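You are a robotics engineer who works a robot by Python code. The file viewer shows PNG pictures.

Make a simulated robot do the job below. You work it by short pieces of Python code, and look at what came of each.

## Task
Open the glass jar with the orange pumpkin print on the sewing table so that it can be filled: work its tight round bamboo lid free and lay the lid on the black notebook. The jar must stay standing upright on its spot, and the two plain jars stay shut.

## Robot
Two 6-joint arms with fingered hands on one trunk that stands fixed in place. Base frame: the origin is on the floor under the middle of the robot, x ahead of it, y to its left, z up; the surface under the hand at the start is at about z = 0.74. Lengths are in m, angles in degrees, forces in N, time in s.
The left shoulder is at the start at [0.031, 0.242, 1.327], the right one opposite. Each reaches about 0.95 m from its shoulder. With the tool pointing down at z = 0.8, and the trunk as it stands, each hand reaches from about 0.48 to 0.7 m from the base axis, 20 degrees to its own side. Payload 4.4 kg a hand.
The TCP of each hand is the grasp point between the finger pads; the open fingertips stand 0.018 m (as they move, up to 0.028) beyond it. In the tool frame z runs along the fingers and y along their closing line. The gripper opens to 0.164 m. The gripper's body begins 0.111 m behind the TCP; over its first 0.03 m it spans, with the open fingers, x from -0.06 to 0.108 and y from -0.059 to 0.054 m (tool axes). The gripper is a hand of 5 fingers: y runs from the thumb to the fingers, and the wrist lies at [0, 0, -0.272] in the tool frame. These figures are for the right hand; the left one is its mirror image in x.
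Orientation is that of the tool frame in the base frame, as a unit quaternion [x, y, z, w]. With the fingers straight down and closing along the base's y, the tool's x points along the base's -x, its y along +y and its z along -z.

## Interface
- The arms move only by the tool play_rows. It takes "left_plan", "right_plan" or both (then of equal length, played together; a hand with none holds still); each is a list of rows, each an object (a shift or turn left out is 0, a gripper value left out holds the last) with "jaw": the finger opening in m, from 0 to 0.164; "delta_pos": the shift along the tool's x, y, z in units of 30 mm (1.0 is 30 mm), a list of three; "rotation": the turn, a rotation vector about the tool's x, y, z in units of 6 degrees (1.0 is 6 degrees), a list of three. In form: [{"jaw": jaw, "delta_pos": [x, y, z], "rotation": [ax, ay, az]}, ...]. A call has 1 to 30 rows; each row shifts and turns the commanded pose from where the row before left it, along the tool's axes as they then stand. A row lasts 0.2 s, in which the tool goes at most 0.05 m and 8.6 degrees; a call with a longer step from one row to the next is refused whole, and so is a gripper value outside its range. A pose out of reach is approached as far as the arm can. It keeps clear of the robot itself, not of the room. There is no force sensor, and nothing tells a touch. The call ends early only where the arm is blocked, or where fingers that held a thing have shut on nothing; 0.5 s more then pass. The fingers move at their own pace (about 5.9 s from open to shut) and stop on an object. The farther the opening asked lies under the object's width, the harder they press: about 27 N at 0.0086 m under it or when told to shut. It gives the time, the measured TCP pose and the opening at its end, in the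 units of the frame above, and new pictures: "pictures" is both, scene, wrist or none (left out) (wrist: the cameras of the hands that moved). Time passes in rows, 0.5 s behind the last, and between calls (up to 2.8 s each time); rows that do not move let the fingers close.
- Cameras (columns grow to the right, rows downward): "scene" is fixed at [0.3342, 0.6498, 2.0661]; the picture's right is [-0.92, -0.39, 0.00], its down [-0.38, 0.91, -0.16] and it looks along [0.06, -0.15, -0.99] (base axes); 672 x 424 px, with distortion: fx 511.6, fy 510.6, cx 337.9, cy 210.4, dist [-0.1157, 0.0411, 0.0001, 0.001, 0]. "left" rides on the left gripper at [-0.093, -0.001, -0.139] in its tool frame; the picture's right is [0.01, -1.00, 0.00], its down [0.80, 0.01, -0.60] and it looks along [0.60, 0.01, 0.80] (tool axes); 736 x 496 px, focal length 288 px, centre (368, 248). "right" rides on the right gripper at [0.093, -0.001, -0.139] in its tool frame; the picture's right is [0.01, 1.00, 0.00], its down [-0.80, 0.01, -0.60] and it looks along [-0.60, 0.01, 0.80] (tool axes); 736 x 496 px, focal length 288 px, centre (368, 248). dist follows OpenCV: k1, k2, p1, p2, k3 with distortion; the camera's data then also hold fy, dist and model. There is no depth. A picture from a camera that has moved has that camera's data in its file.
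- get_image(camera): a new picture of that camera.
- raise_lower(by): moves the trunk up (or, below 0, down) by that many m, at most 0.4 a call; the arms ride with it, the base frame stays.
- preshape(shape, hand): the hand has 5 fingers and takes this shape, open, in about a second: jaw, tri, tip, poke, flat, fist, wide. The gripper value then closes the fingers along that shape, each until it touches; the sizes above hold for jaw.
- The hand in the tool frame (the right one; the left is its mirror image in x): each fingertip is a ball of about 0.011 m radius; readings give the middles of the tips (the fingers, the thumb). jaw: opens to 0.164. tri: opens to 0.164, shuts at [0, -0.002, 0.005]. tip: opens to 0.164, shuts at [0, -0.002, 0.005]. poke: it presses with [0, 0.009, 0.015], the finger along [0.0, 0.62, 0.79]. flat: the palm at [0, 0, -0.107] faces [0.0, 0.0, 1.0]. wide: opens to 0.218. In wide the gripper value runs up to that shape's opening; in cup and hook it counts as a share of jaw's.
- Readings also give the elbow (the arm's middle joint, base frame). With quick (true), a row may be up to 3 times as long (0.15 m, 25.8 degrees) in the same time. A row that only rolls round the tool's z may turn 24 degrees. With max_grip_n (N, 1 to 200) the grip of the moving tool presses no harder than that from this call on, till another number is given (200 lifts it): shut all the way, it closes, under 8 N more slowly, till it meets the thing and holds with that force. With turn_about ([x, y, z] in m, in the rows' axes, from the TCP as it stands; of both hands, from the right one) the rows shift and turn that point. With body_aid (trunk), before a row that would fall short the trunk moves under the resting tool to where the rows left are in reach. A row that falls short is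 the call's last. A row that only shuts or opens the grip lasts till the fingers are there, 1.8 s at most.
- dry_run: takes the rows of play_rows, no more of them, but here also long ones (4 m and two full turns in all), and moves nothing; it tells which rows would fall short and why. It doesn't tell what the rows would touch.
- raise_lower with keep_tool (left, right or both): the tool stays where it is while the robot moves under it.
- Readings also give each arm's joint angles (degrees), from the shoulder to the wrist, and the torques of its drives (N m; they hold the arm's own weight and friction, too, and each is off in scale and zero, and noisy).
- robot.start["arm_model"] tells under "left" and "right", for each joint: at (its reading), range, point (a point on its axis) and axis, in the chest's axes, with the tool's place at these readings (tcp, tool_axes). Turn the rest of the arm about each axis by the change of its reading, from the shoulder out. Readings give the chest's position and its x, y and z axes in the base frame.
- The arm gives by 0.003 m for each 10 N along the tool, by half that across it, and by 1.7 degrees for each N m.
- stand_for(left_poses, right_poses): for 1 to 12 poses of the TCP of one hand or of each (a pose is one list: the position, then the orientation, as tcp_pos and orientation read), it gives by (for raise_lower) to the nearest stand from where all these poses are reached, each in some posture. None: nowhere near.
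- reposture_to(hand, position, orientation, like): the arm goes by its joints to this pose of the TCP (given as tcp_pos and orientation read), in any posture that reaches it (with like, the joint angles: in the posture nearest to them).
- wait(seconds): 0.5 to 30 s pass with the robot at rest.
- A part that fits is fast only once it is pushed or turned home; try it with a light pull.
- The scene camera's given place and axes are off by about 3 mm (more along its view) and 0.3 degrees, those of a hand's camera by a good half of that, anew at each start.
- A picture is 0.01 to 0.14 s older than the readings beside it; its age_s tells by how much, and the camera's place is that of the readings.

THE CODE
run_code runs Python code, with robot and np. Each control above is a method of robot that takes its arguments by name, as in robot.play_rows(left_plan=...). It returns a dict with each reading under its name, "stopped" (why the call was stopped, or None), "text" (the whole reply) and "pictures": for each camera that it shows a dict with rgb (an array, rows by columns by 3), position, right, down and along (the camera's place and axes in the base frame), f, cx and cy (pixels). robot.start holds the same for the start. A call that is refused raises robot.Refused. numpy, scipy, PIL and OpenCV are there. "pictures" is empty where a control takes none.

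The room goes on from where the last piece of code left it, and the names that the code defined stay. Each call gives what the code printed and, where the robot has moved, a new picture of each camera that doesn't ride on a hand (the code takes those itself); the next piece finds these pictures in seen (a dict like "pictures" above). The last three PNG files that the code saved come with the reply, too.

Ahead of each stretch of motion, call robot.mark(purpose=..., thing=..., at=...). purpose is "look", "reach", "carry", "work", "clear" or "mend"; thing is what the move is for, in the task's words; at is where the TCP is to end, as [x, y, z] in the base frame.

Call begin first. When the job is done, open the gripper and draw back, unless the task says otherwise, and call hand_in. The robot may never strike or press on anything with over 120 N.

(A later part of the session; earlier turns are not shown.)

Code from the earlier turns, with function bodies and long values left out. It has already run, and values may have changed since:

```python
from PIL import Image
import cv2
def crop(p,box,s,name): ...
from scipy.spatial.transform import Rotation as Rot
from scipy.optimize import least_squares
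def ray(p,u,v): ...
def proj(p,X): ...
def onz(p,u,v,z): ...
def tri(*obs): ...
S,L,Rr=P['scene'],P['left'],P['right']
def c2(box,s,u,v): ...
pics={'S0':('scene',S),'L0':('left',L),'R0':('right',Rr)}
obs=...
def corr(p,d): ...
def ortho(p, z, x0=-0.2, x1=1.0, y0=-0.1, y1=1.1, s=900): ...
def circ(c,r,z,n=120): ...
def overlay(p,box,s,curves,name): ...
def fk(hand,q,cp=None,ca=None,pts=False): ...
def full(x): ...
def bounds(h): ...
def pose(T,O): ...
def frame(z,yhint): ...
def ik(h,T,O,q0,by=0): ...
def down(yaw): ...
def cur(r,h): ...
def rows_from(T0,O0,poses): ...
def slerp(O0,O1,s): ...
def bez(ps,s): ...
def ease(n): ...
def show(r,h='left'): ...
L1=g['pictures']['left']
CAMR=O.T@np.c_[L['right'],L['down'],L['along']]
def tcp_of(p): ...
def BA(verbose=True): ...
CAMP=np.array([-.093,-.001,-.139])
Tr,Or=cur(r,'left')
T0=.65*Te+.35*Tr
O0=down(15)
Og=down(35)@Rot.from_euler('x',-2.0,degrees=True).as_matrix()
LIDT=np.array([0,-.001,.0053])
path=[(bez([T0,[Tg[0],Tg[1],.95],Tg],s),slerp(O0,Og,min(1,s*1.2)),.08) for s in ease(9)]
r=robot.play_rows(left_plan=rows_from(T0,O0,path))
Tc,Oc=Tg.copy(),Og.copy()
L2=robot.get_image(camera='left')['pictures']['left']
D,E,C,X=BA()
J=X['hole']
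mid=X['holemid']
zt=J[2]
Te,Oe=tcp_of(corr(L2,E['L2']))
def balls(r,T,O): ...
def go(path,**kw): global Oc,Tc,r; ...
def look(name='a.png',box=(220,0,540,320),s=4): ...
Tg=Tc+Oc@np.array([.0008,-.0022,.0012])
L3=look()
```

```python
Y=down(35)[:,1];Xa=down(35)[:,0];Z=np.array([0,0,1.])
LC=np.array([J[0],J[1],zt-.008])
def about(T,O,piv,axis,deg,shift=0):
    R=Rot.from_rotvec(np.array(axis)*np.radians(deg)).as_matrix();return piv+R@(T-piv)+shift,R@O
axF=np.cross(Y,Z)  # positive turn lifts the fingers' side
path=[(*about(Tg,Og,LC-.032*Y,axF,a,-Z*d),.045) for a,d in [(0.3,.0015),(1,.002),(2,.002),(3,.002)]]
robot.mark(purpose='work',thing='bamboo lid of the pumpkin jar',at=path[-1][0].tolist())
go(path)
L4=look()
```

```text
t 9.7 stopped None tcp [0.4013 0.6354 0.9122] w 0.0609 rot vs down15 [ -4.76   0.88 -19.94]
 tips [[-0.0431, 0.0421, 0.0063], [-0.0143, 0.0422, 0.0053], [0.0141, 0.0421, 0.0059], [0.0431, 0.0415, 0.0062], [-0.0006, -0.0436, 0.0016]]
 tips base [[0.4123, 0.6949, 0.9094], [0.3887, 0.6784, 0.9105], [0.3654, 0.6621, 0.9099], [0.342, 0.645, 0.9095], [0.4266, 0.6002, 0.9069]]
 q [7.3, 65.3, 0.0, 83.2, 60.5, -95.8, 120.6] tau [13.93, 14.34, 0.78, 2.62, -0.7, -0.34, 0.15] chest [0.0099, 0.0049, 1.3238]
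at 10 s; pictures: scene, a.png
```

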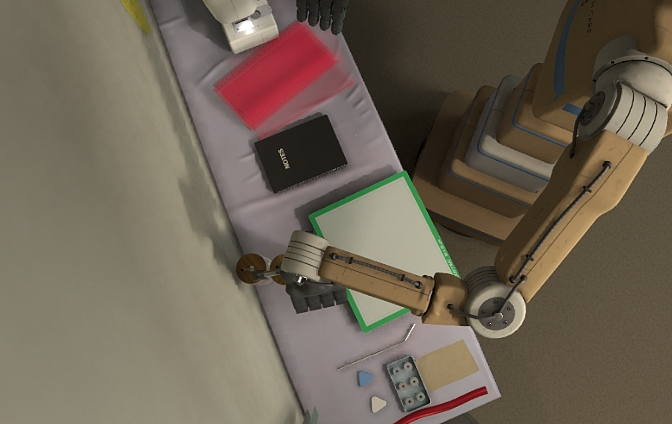

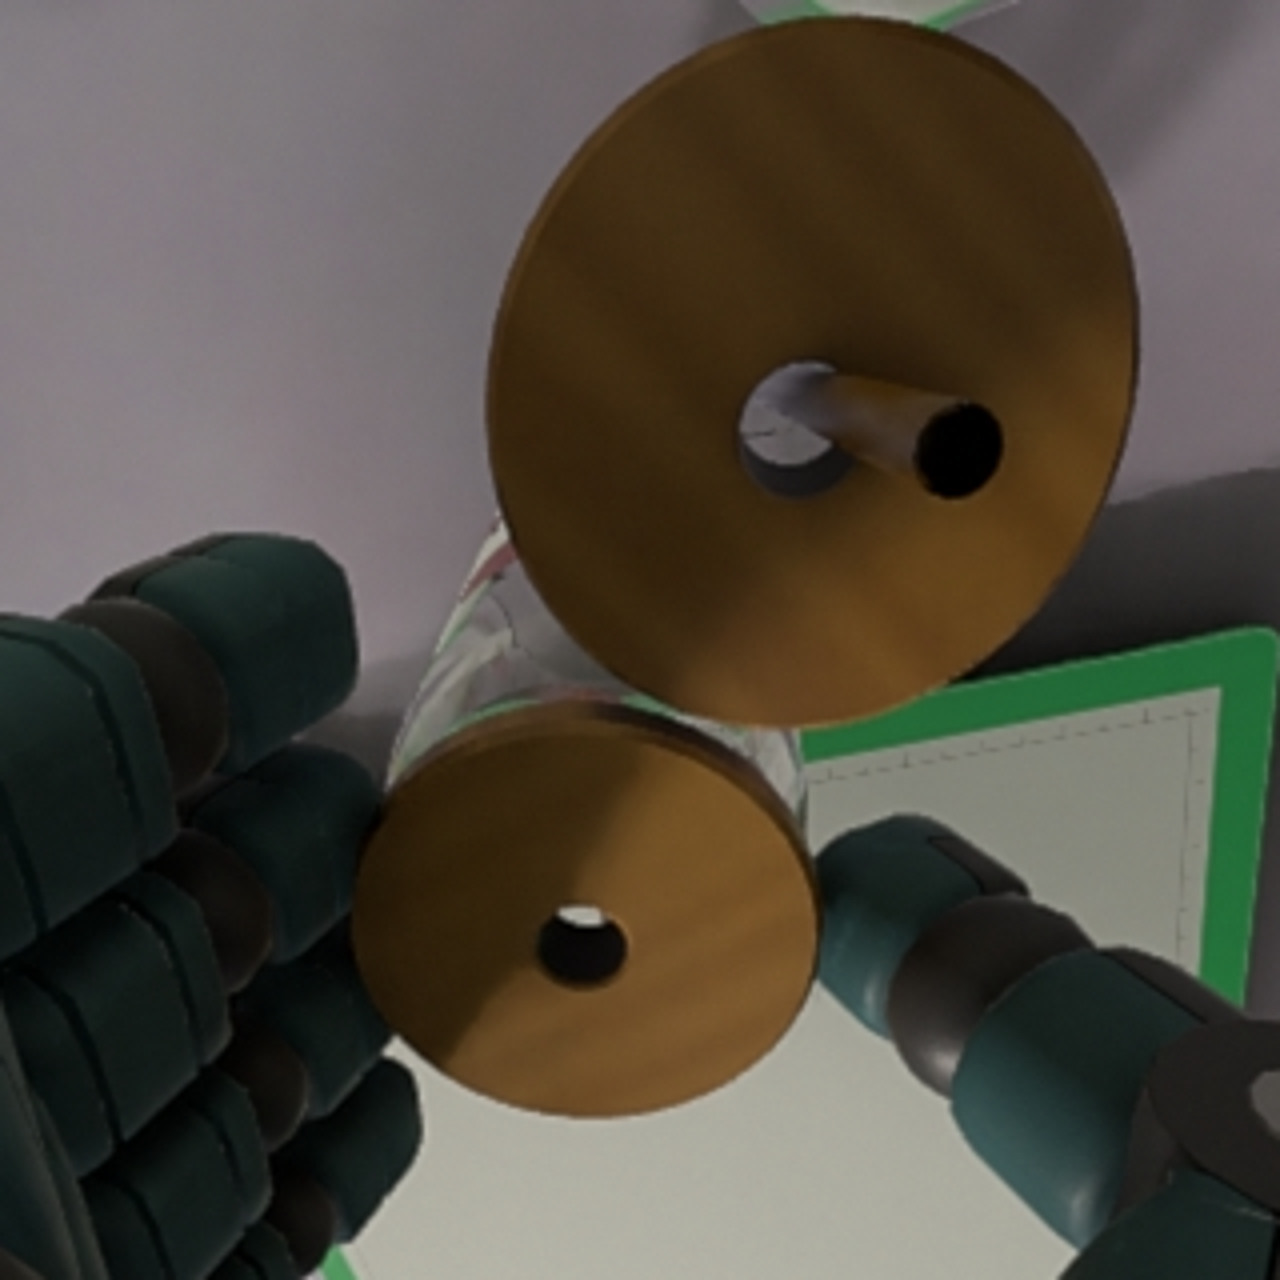

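```python
def avg(n=6):
    ps=[robot.get_image(camera='left')['pictures']['left'] for _ in range(n)]
    p=dict(ps[-1]);p['rgb']=np.mean([q['rgb'] for q in ps],0).round().astype(np.uint8);return p
def side(ps,box,s,name,gain=1.6):
    ims=[np.array(Image.fromarray(np.clip(p['rgb']*gain,0,255).astype(np.uint8)).crop(box).resize(((box[2]-box[0])*s,(box[3]-box[1])*s),Image.BICUBIC)) for p in ps]
    Image.fromarray(np.hstack(ims)).save(name)
side([L3,L4],(300,115,435,285),6,'a.png')
d=np.clip(128+3*(L4['rgb'].astype(int)-L3['rgb']),0,255).astype(np.uint8)
crop({'rgb':d},(290,115,450,290),7,'b.png')
# camera in tool frame
CT=corr({'position':CAMP,'right':CAMR[:,0],'down':CAMR[:,1],'along':CAMR[:,2],'f':L['f'],'cx':368.,'cy':248.},D['left'])
from scipy.ndimage import map_coordinates
def lidfit(p,x0=(0,0,.001,0.035,0)):
    im=p['rgb'].astype(float);f=(im[...,0]-im[...,2])/(im.sum(-1)+15)
    def pts(x,th,rad=.034):
        R=Rot.from_rotvec([x[3],x[4],0]).as_matrix()
        return np.c_[rad*np.cos(th),rad*np.sin(th),0*th]@R.T+x[:3]
    return f
for p in (L3,L4):
    T,O=tcp_of(p);print(T,np.degrees(Rot.from_matrix(down(35).T@O).as_rotvec()))
cyl=lambda c,rad:np.vstack([circ(c,rad,z,90) for z in np.arange(.745,.89,.02)])
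overlay(corr(L4,D['left']),(290,105,450,290),6,[cyl(J,.0355),circ(J,.034,zt),circ(mid,.034,zt)],'c.png')
```

```text
[0.4022 0.6367 0.9129] [-2.0589 -0.0222 -0.0542]
[0.4018 0.6365 0.9133] [-4.5818 -0.0907  0.0926]
at 10 s; pictures: a.png, b.png, c.png
```

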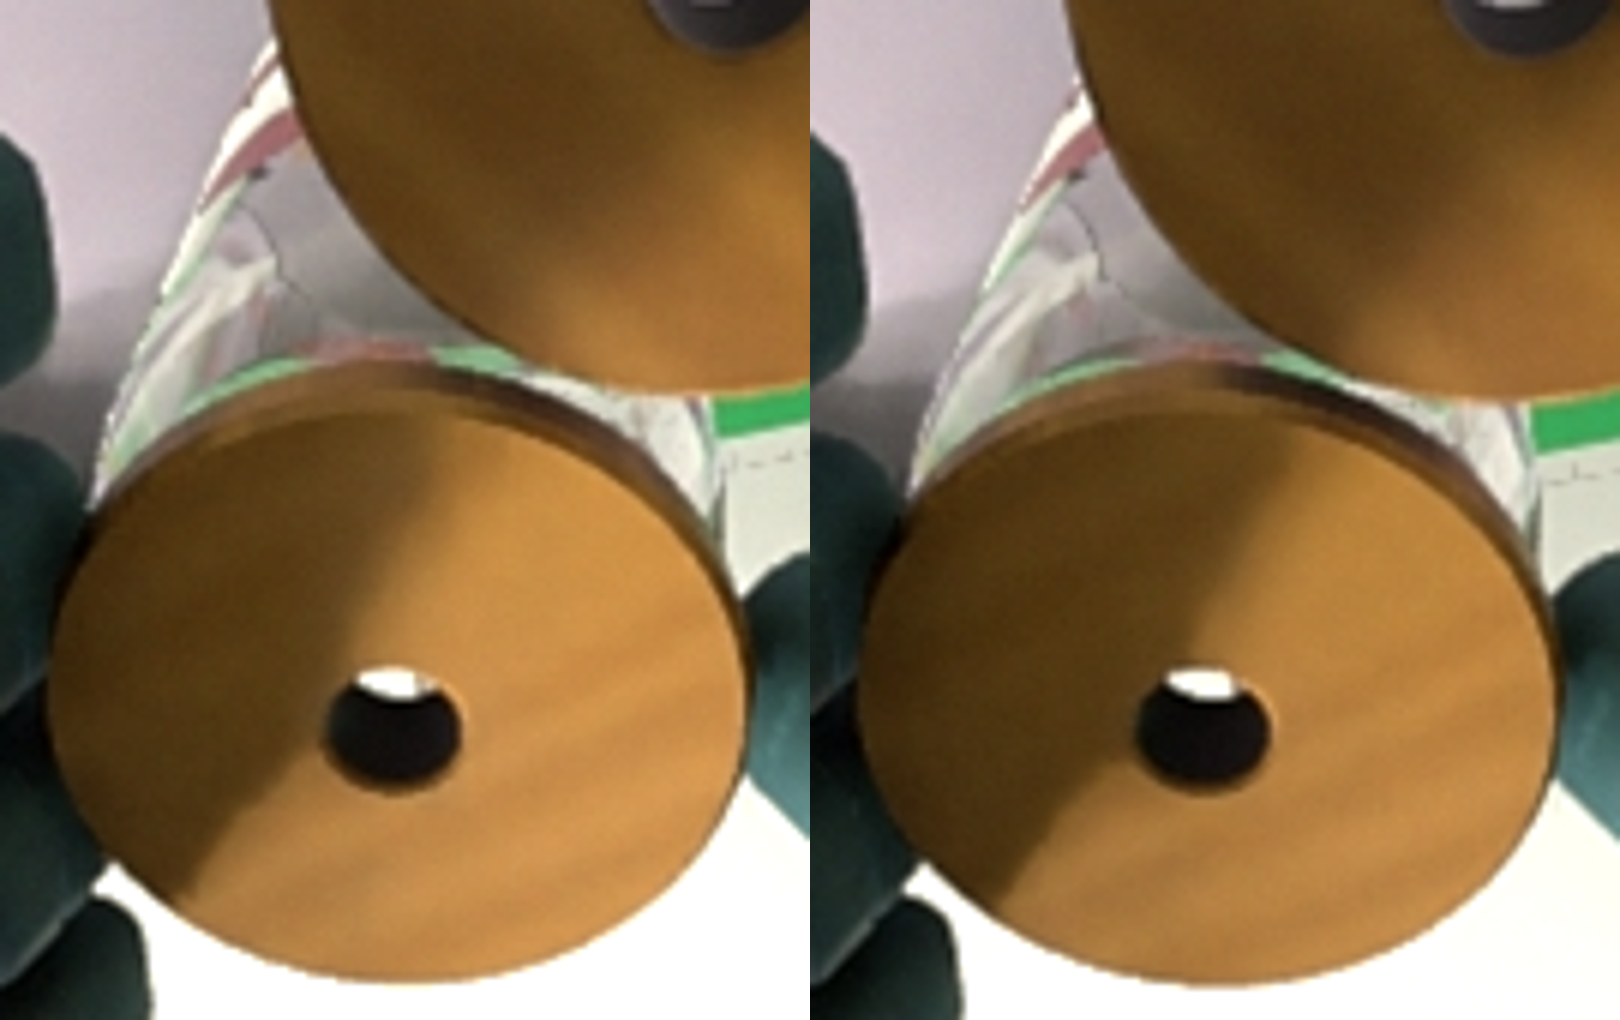

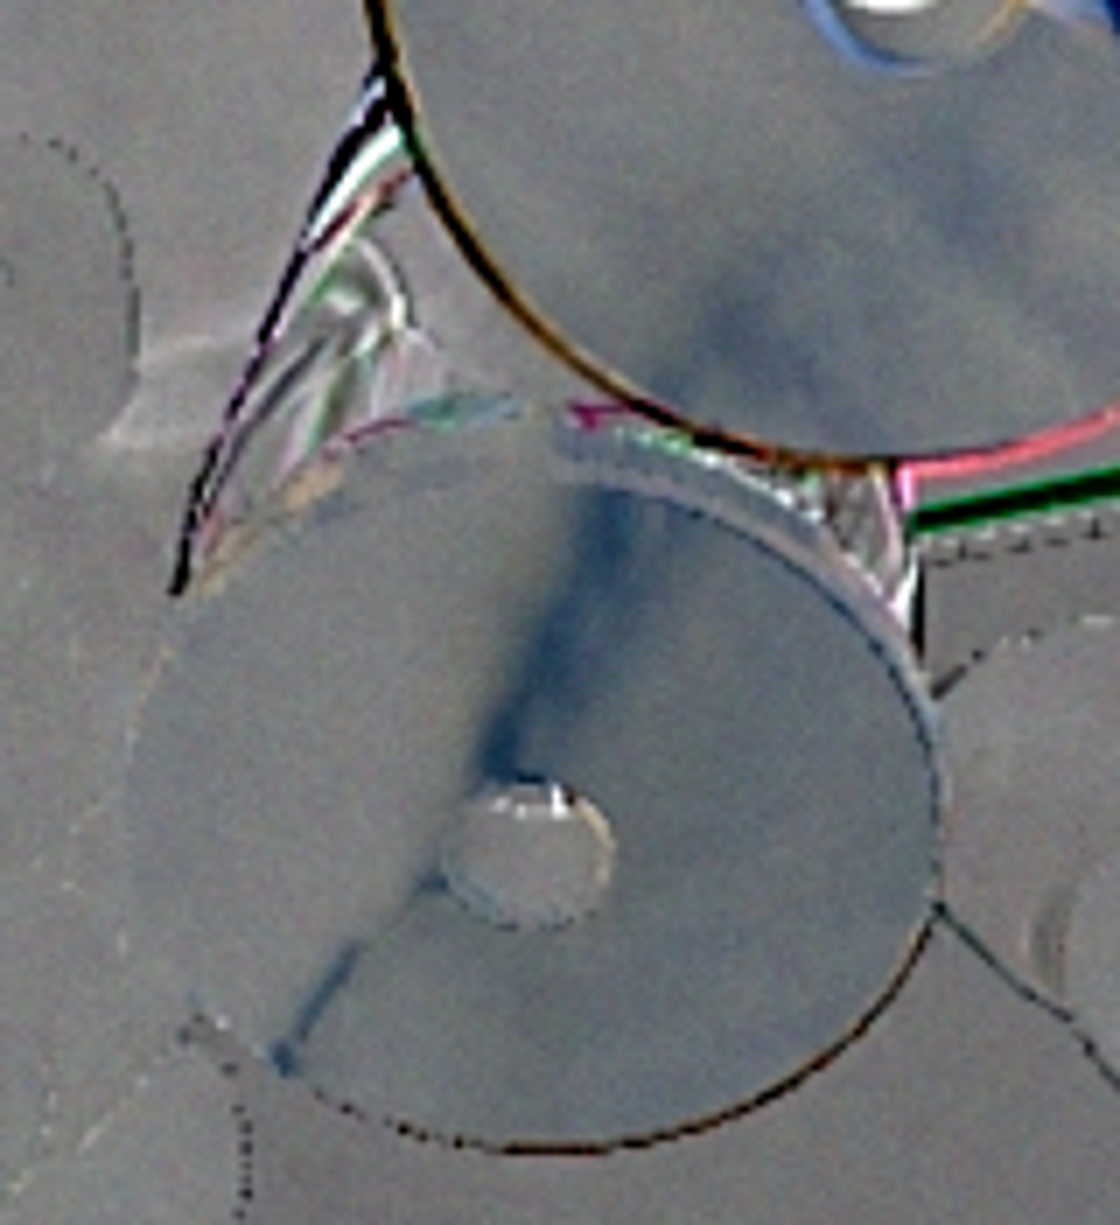

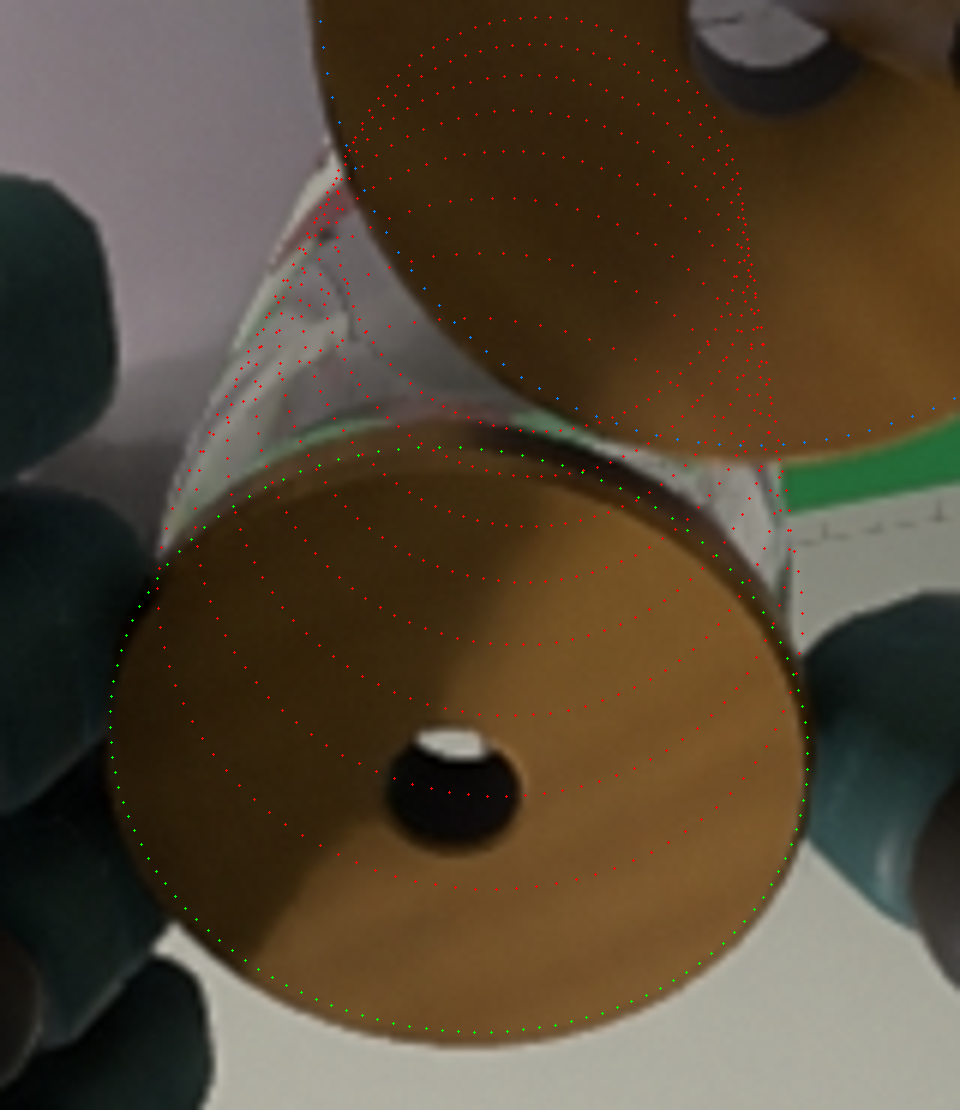

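```python
def refine(p,feats):
    p0=corr(p,D['left'])
    def f(d):
        c=corr(p0,d);return np.r_[np.concatenate([(proj(c,X[n])[0]-uv)/.3 for n,uv in feats.items()]),d[:3]/.0015,d[3:]/.003]
    s=least_squares(f,np.zeros(6),x_scale=.001);return corr(p0,s.x)
b=(220,0)
C3=refine(L3,{'holemid':c2(b,4,807,426),'strawmid':c2(b,4,1008,446),'boardin2':c2(b,4,1191,675)})
C4=refine(L4,{'holemid':c2(b,4,798,430),'strawmid':c2(b,4,960,451),'boardin2':c2(b,4,1222,686)})
def edge(p,row,u0,u1):
    im=p['rgb'][row].astype(float);bg=im[u0-2:u0+1].mean(0)
    d=np.linalg.norm(im[u0:u1]-bg,axis=1);i=np.argmax(d>22)
    return u0+i-1+(22-d[i-1])/(d[i]-d[i-1])
def pred(c,row,rad=.0365):
    P_=np.vstack([circ(J,rad,z,720) for z in np.arange(.74,.9,.001)]);uv=proj(c,P_);m=abs(uv[:,1]-row)<.15;return uv[m,0].min()
for nm,p,c in [('2',L2,C['L2']),('3',L3,C3),('4',L4,C4)]:
    out=[]
    for row in [135,140,150,160,175,185]:
        pr=pred(c,row);out.append(edge(p,row,int(pr)-5,int(pr)+8)-pr)
    print(nm,np.round(out,1),np.degrees(Rot.from_matrix(down(35).T@tcp_of(corr(c,-D['left']))[1]).as_rotvec()),tcp_of(corr(c,-D['left']))[0])
```

```text
2 [-0.1 -0.4 -1.3 -2.2 -0.4 -0.5] [-1.9924  0.0032  0.0398] [0.4009 0.6397 0.9146]
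3 [ 0.4  0.4  2.  -1.7  0.4 -0.4] [-2.0562  0.0536 -0.0559] [0.4015 0.637  0.9108]
4 [-2.8 -2.5  0.1 -2.7 -0.3 -0.2] [-4.4956 -0.0755  0.0518] [0.4022 0.6365 0.911 ]
at 10 s; pictures: none, as the robot has not moved
```

```python
def profile_edge(p,c,n,w=3.5,ch=2):
    t=np.linspace(-w,w,57);im=p['rgb'][...,ch].astype(float)
    tang=np.array([-n[1],n[0]]);v=0
    for k in (-1,0,1):
        pts=c+np.outer(t,n)+k*tang;v=v+map_coordinates(im,[pts[:,1],pts[:,0]],order=1)/3
    a,b_=v[:6].mean(),v[-6:].mean()
    return w-2*w*np.mean((v-a)/(b_-a)),b_-a
def lidpts(x,th):
    R=Rot.from_rotvec([x[3],x[4],0]).as_matrix()
    return np.c_[.034*np.cos(th),.034*np.sin(th),0*th]@R.T+x[:3]
x0=np.array([0,0,0.,.035,0])
th=np.radians(np.arange(-62,46,6.))
def lidshift(pa,pb):
    uv=proj(CT,lidpts(x0,th));uv2=proj(CT,lidpts(x0,th+.01));tg=uv2-uv;tg/=np.linalg.norm(tg,axis=1)[:,None];n=np.c_[tg[:,1],-tg[:,0]]
    ea=np.array([profile_edge(pa,u,m)[0] for u,m in zip(uv,n)]);uv_=uv+n*ea[:,None]
    ea=np.array([profile_edge(pa,u,m)[0] for u,m in zip(uv_,n)]);eb=np.array([profile_edge(pb,u,m)[0] for u,m in zip(uv_,n)])
    sens=((proj(CT,lidpts(x0+[0,0,.001,0,0],th))-uv)*n).sum(1)
    dz=(eb-ea)/sens;y=34*np.sin(th);k=np.polyfit(y,dz,1)
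    print(dz.round(2));print('lid dz mm',k[1].round(2),'tilt deg',np.degrees(k[0]).round(2))
lidshift(L3,L4)
side([L2,L3,L4],(308,115,355,200),11,'a.png',1.4)
```

```text
[-0.44 -0.46 -0.4  -0.52 -0.59 -0.45 -0.41 -0.37 -0.48 -0.39 -0.43 -0.46 -0.14 -0.14 -0.32 -0.02 -0.08  0.02]
lid dz mm -0.29 tilt deg 0.51
at 10 s; pictures: a.png
```

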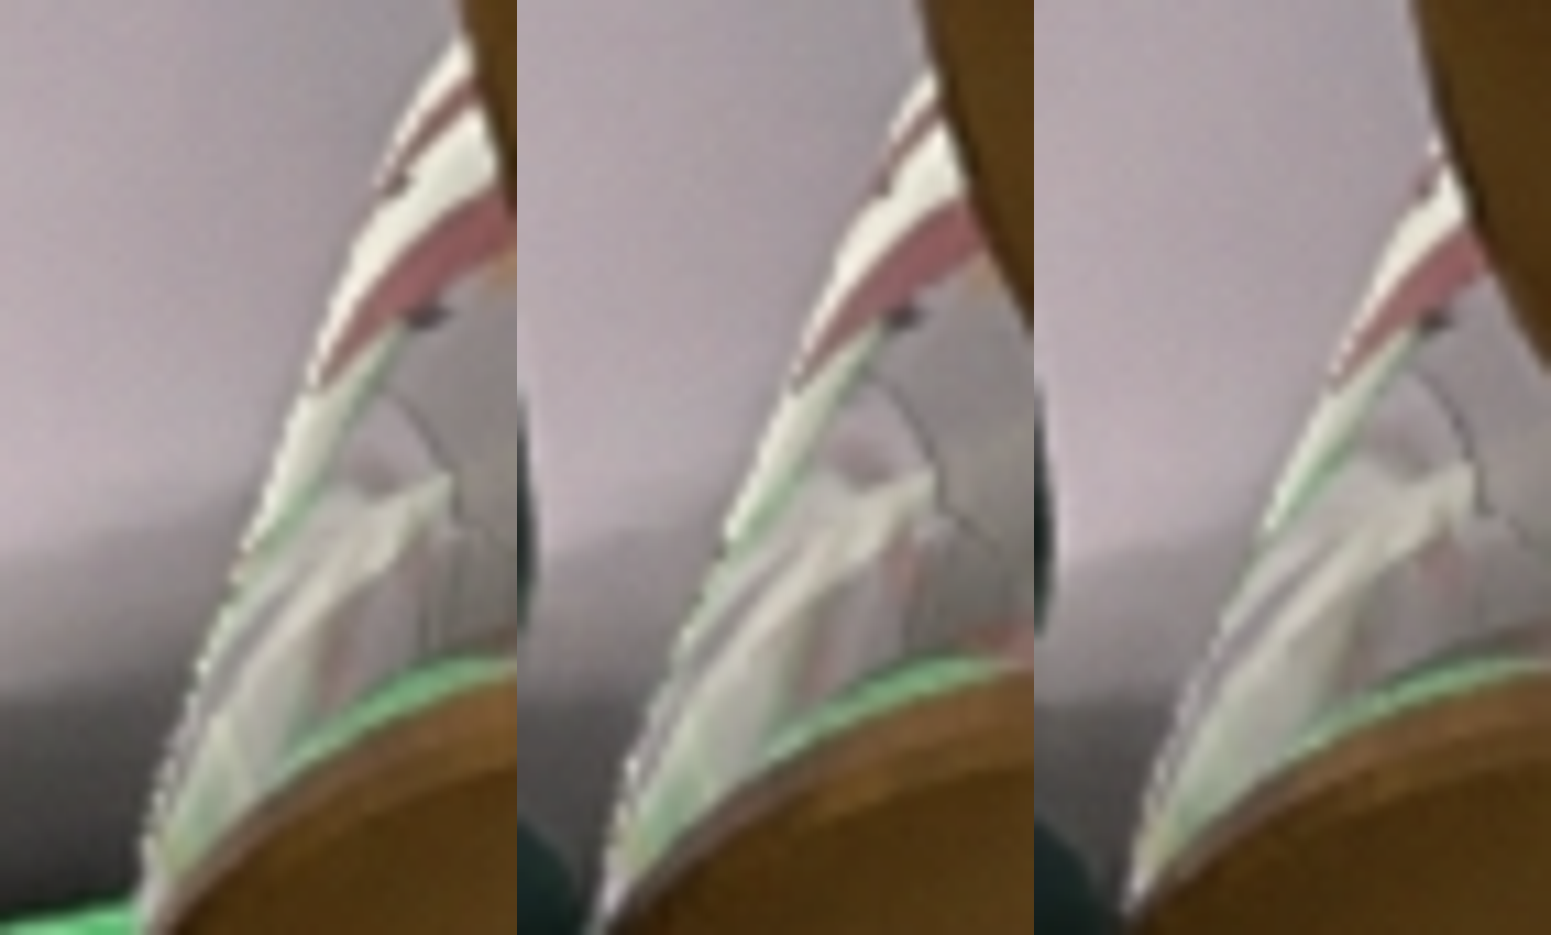

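```python
path=[(*about(Tg,Og,LC-.032*Y,axF,a,-Z*d+Y*s),.045) for a,d,s in [(3,.004,0),(3,.0055,0),(3.3,.0055,.0015),(3.7,.0055,.003),(4,.0055,.0045)]]
robot.mark(purpose='work',thing='bamboo lid of the pumpkin jar',at=path[-1][0].tolist())
go(path)
L5=look();lidshift(L3,L5)
T,O=tcp_of(L5);print(T,np.degrees(Rot.from_matrix(down(35).T@O).as_rotvec()),'cmd',Tc)
side([L3,L4,L5],(308,115,355,200),11,'b.png',1.4)
```

```text
t 11.7 stopped None tcp [0.3988 0.6391 0.9098] w 0.0567 rot vs down15 [ -6.2    1.16 -19.96]
 tips [[-0.043, 0.0388, 0.0059], [-0.0136, 0.0387, 0.0067], [0.0139, 0.0391, 0.0057], [0.0429, 0.0389, 0.0061], [0.0003, -0.0409, 0.0021]]
 tips base [[0.4115, 0.6959, 0.9081], [0.3875, 0.679, 0.9074], [0.3648, 0.6635, 0.9084], [0.3411, 0.6467, 0.908], [0.4217, 0.6058, 0.9032]]
 q [7.7, 64.5, 0.0, 82.9, 58.4, -96.8, 120.4] tau [14.83, 14.9, 0.95, 2.69, -0.56, -0.32, 0.08] chest [0.0098, 0.006, 1.3244]
[  1.93  -3.94  -1.02  -0.33   1.09 -19.    -4.56 147.32  -7.21  -2.32   2.08   1.25  -1.86   0.63   0.26   0.13  -0.52  -0.32]
lid dz mm 5.69 tilt deg -6.35
[0.4003 0.6416 0.9093] [-6.2707 -0.0336 -0.0887] cmd [0.3992 0.6391 0.9096]
at 12 s; pictures: scene, a.png, b.png
```

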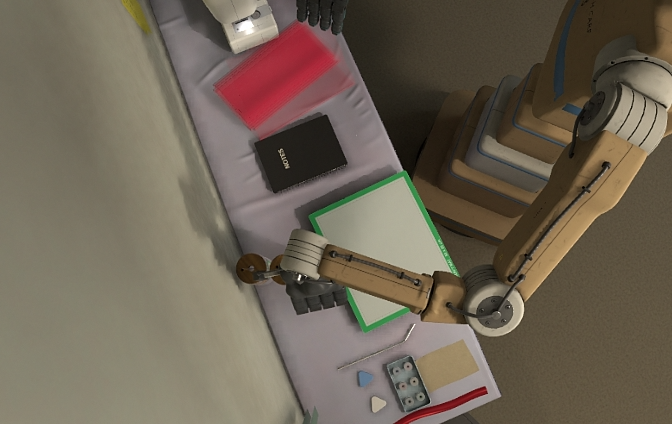

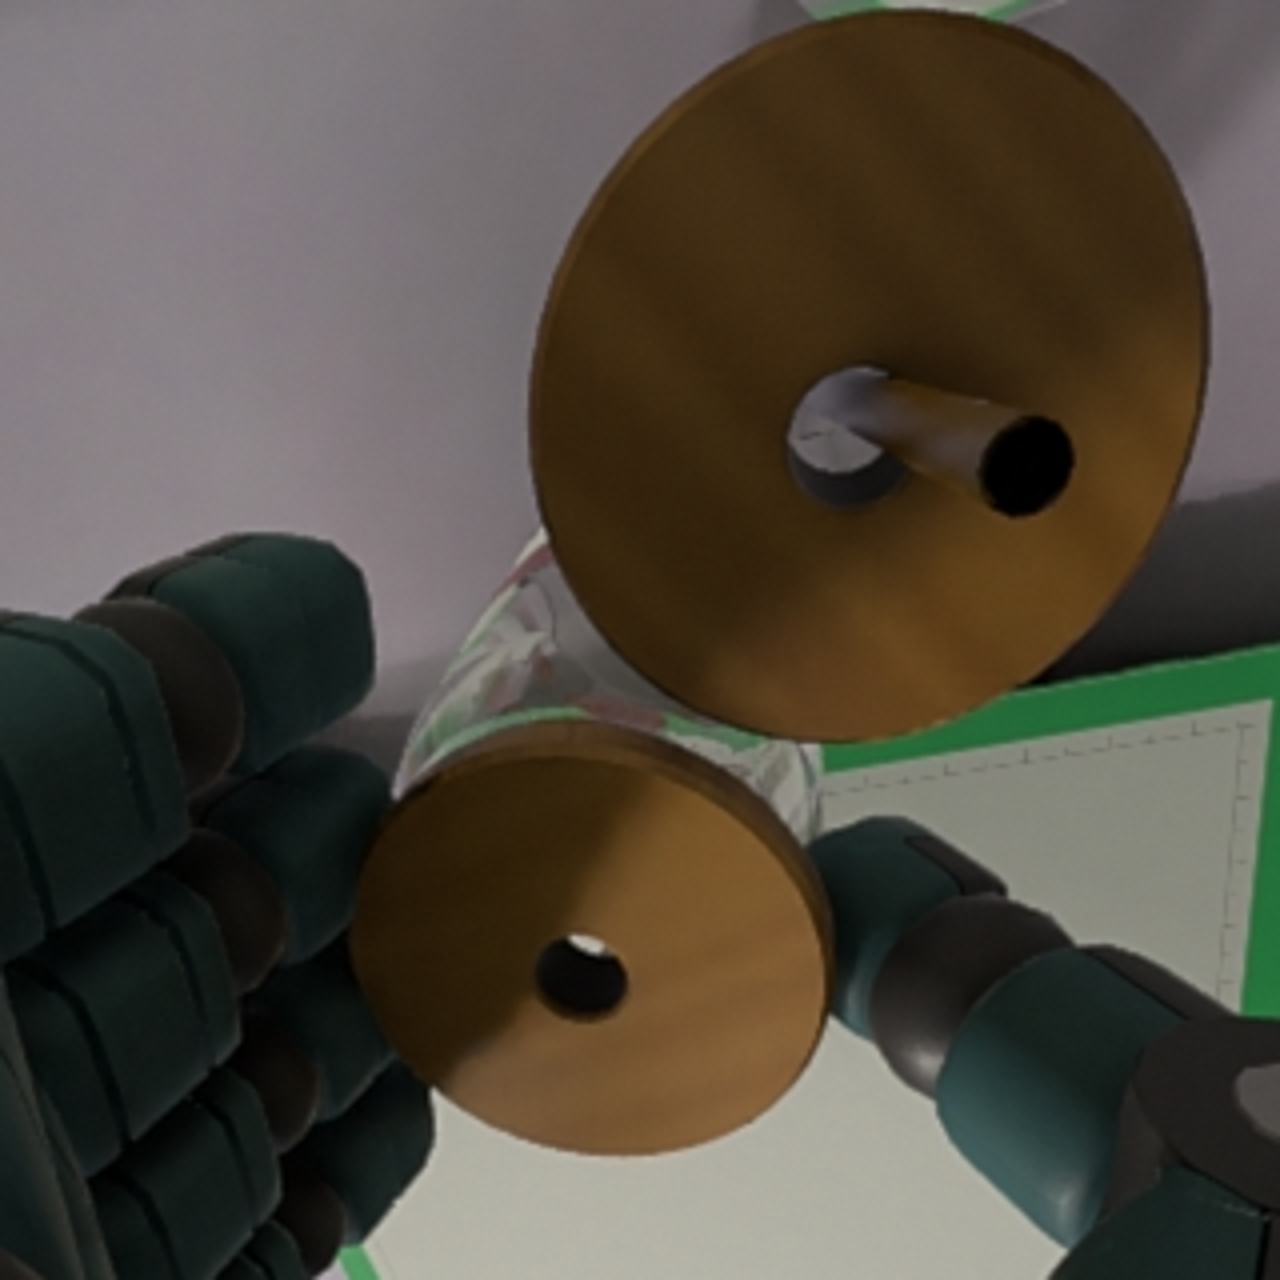

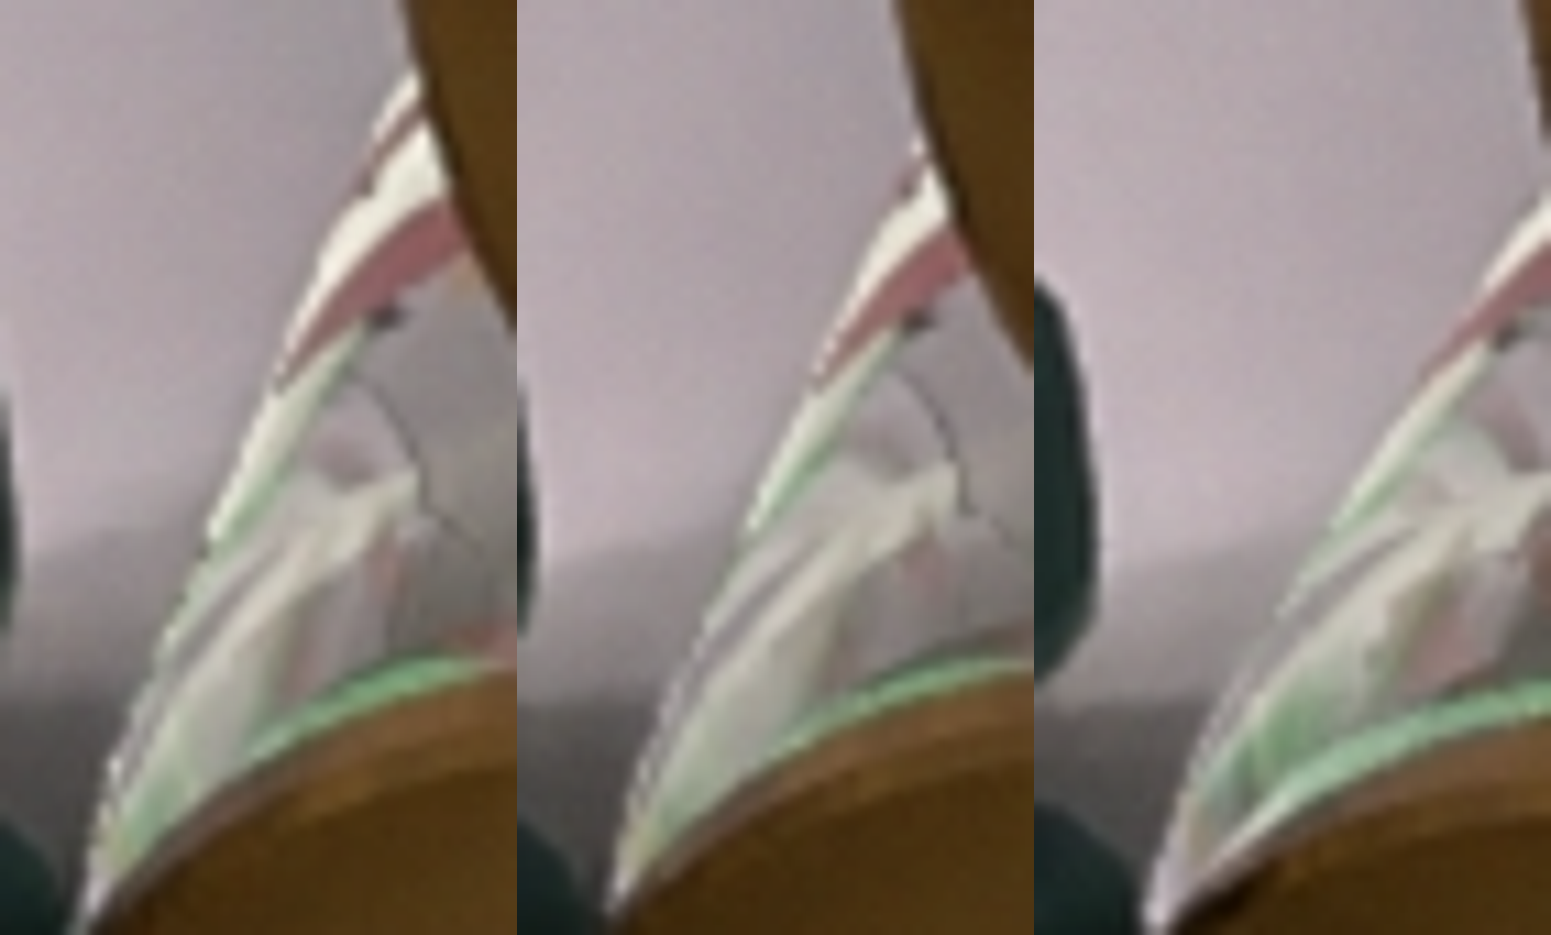

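```python
C5=refine(L5,{'holemid':c2(b,4,848,437),'strawmid':c2(b,4,1027,466),'boardin2':c2(b,4,1274,699)})
def lidpose(p,hole,x0):
    # fit top face: lower contour (against the mat) + hole centre + far top edge
    im=p['rgb'].astype(float);o=(im[...,0]-im[...,2])/(im.sum(-1)+10)
    q={'rgb':np.dstack([o,o,o])}
    x=np.array(x0,float)
    th=np.radians(np.arange(-72,73,6.))
    for it in range(4):
        uv=proj(CT,lidpts(x,th));uv2=proj(CT,lidpts(x,th+.01));tg=uv2-uv;tg/=np.linalg.norm(tg,axis=1)[:,None];n=np.c_[tg[:,1],-tg[:,0]]
        e=np.array([profile_edge(q,u,m,w=6 if it<2 else 4)[0] for u,m in zip(uv,n)]);tgt=uv+n*np.clip(e,-6,6)[:,None]
        s=least_squares(lambda x:np.r_[((proj(CT,lidpts(x,th))-tgt)*n).sum(1),2*(proj(CT,x[:3])[0]-hole),(x[4]-x0[4])*30],x,x_scale=[.001,.001,.001,.02,.02],loss='soft_l1',f_scale=.4);x=s.x
    return x
def world(c,x):
    T,O=tcp_of(corr(c,-D['left']));n=-O@Rot.from_rotvec([x[3],x[4],0]).as_matrix()[:,2]
    return T+O@x[:3],np.degrees([n@Y,n@Xa])
x3=lidpose(L3,c2(b,4,582,947),[0,0,0,.035,0]);x4=lidpose(L4,c2(b,4,582,948),x3);x5=lidpose(L5,c2(b,4,581,977),[0,0,-.007,.13,0])
for c,x in [(C3,x3),(C4,x4),(C5,x5)]: print(x[:3],np.degrees(x[3:]),world(c,x),tcp_of(corr(c,-D['left']))[0])
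def jarpts(x,rad=.0365):
    R=Rot.from_rotvec([x[3],x[4],0]).as_matrix()
    return np.vstack([circ([0,0],rad,z,140) for z in [.03,.05,.08,.12,.165]])@R.T+x[:3]
def rim(x,dz,rad=.034):
    R=Rot.from_rotvec([x[3],x[4],0]).as_matrix();return circ([0,0],rad,dz)@R.T+x[:3]
def bright(p,g=1.5,cam=None):
    q=dict(CT if cam is None else cam);q['rgb']=np.clip(p['rgb']*g,0,255).astype(np.uint8);return q
overlay(bright(L3),(290,105,450,300),6,[rim(x3,0),rim(x3,.008),jarpts(x3)],'a.png')
overlay(bright(L5),(290,105,450,300),6,[rim(x5,0),rim(x5,.008),jarpts(x5)],'b.png')
L5a=avg(8)
side([L3,L5a],(305,150,440,250),6,'c.png',1.8)
```

```text
[ 0.0007  0.0015 -0.0011] [ 2.5915 -1.4719] (array([0.4001, 0.6378, 0.912 ]), array([0.5342, 1.4193])) [0.4015 0.637  0.9108]
[ 0.001   0.0015 -0.001 ] [ 3.2213 -1.4151] (array([0.4006, 0.6371, 0.9122]), array([-1.2718,  1.4888])) [0.4022 0.6365 0.911 ]
[ 0.0002  0.0016 -0.0093] [10.9512  0.1659] (array([0.3987, 0.6406, 0.9167]), array([ 4.6959, -0.1858])) [0.3991 0.6403 0.9073]
at 12 s; pictures: a.png, b.png, c.png
```

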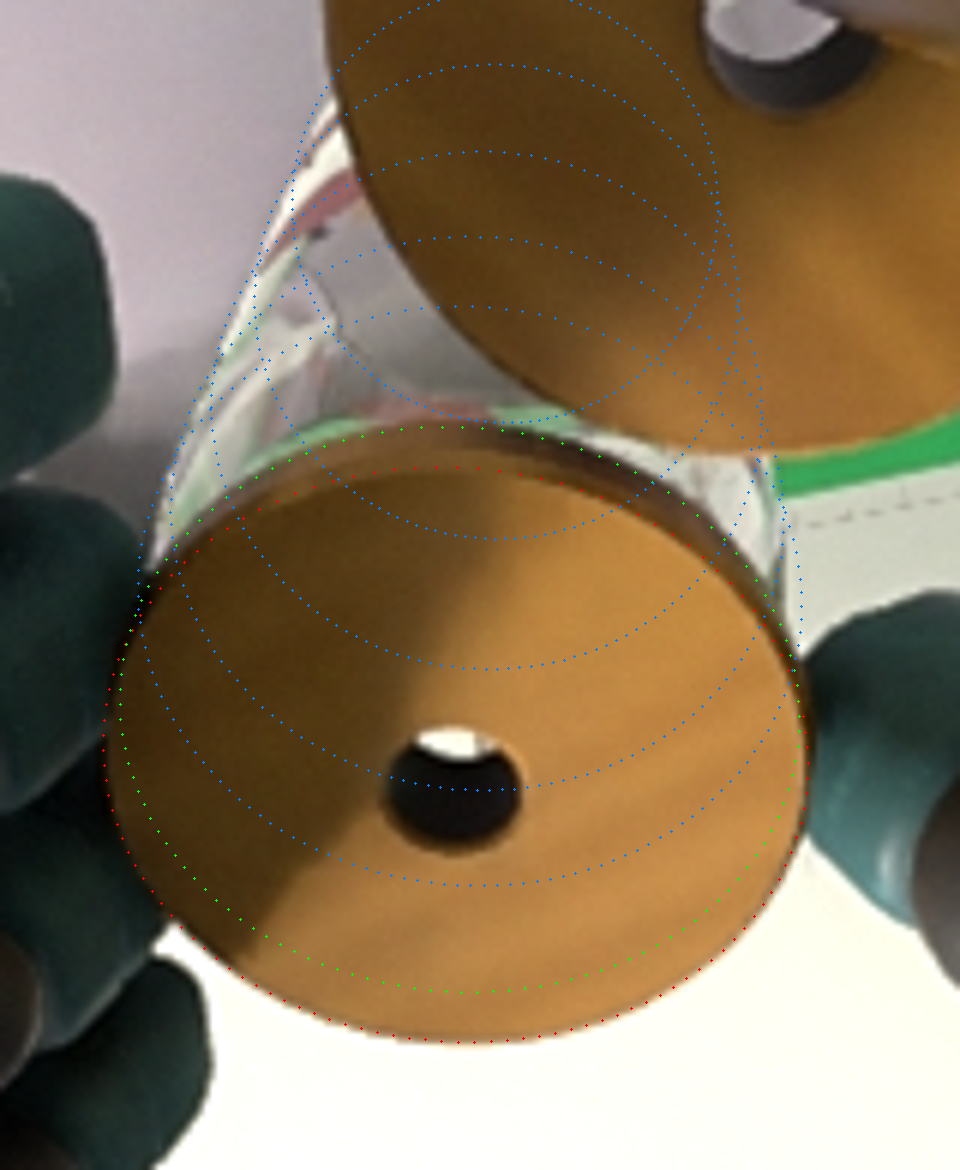

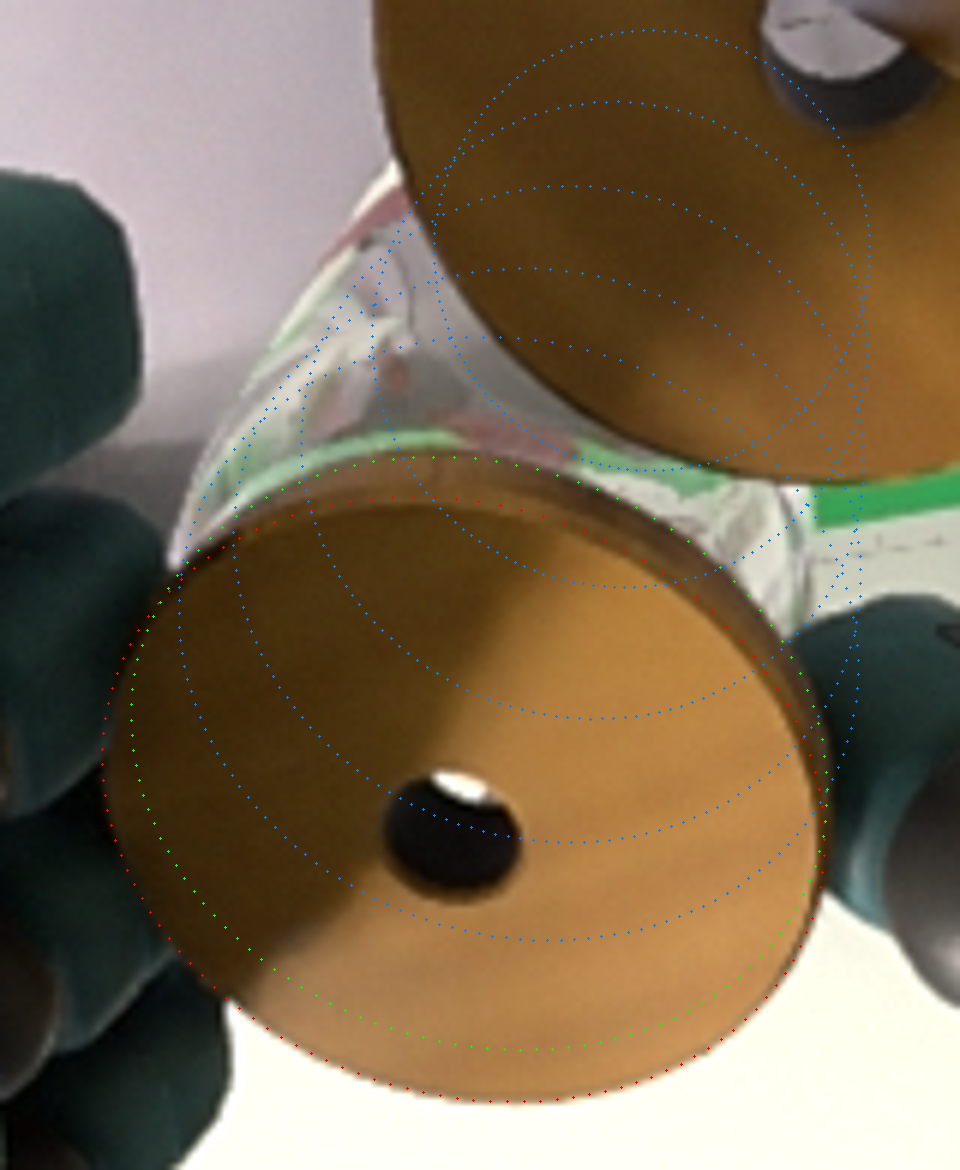

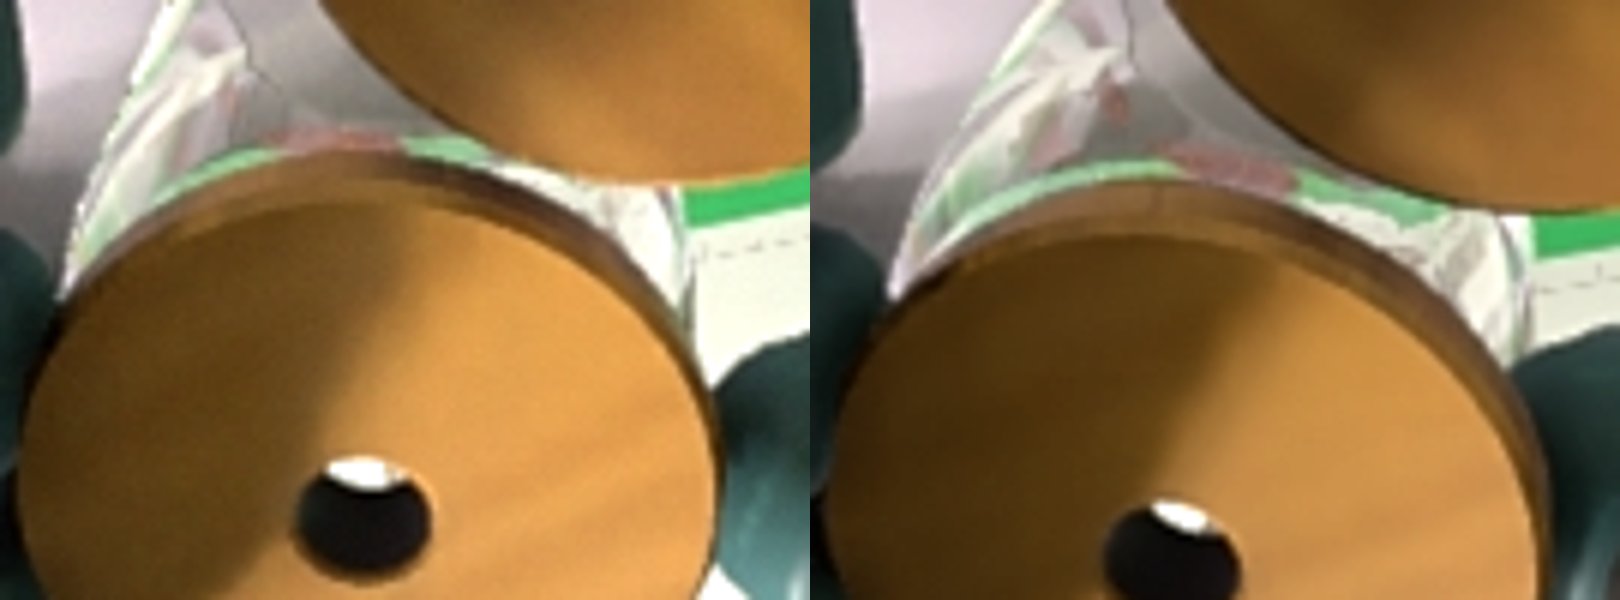

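```python
def left_edge(p,rows,u0f):
    out=[]
    im=cv2.GaussianBlur(p['rgb'].astype(np.float32),(0,0),.5)
    for row in rows:
        u0=u0f(row);bg=im[row,u0-2:u0+1].mean(0);d=np.linalg.norm(im[row,u0:u0+25]-bg,axis=1);i=np.argmax(d>16)
        out.append((u0+i-1+(16-d[i-1])/(d[i]-d[i-1]),row))
    return np.array(out)
e2=left_edge(L2,[137,141,153,157,161],lambda v:int(334-(v-137)*.42));print(e2)
e5=left_edge(L5a,[137,139,153,157,161,175],lambda v:int(346-(v-137)*.66));print(e5)
def axisdist(c,uv,top,bot):
    o,d=ray(c,*uv);a=(top-bot);a/=np.linalg.norm(a);n=np.cross(d,a);n/=np.linalg.norm(n);return abs((o-bot)@n)
R0=np.mean([axisdist(C['L2'],uv,J,J-[0,0,.177]) for uv in e2]);print('R',R0,[axisdist(C['L2'],uv,J,J-[0,0,.177]).round(4) for uv in e2])
s=least_squares(lambda x:[axisdist(C5,uv,J+Y*x[0],J-[0,0,.177]+Y*x[1])-R0 for uv in e5],[0,0],x_scale=.001);print('top, foot shift along Y',s.x,s.fun)
cyl=lambda c,rad:np.vstack([circ(c,rad,z,120) for z in [.745,.79,.83,.86,.875]])
overlay(bright(L5a,cam=C5),(290,105,450,300),6,[cyl(J+Y*.003,R0),circ(J+Y*.003,.032,zt-.008)],'a.png')
overlay(bright(L2,cam=C['L2']),(290,105,450,300),6,[cyl(J,R0),circ(J,.032,zt-.008)],'b.png')
```

```text
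[[339.2309 137.    ]
 [337.3789 141.    ]
 [331.7087 153.    ]
 [330.4885 157.    ]
 [326.4702 161.    ]]
[[350.1309 137.    ]
 [348.5767 139.    ]
 [340.4836 153.    ]
 [337.7669 157.    ]
 [335.7885 161.    ]
 [326.4264 175.    ]]
R 0.03794391615653375 [np.float64(0.0371), np.float64(0.0373), np.float64(0.0381), np.float64(0.0378), np.float64(0.0395)]
top, foot shift along Y [ 0.0025 -0.0014] [-0.      0.0002 -0.0001  0.     -0.0002  0.0002]
at 12 s; pictures: a.png, b.png
```

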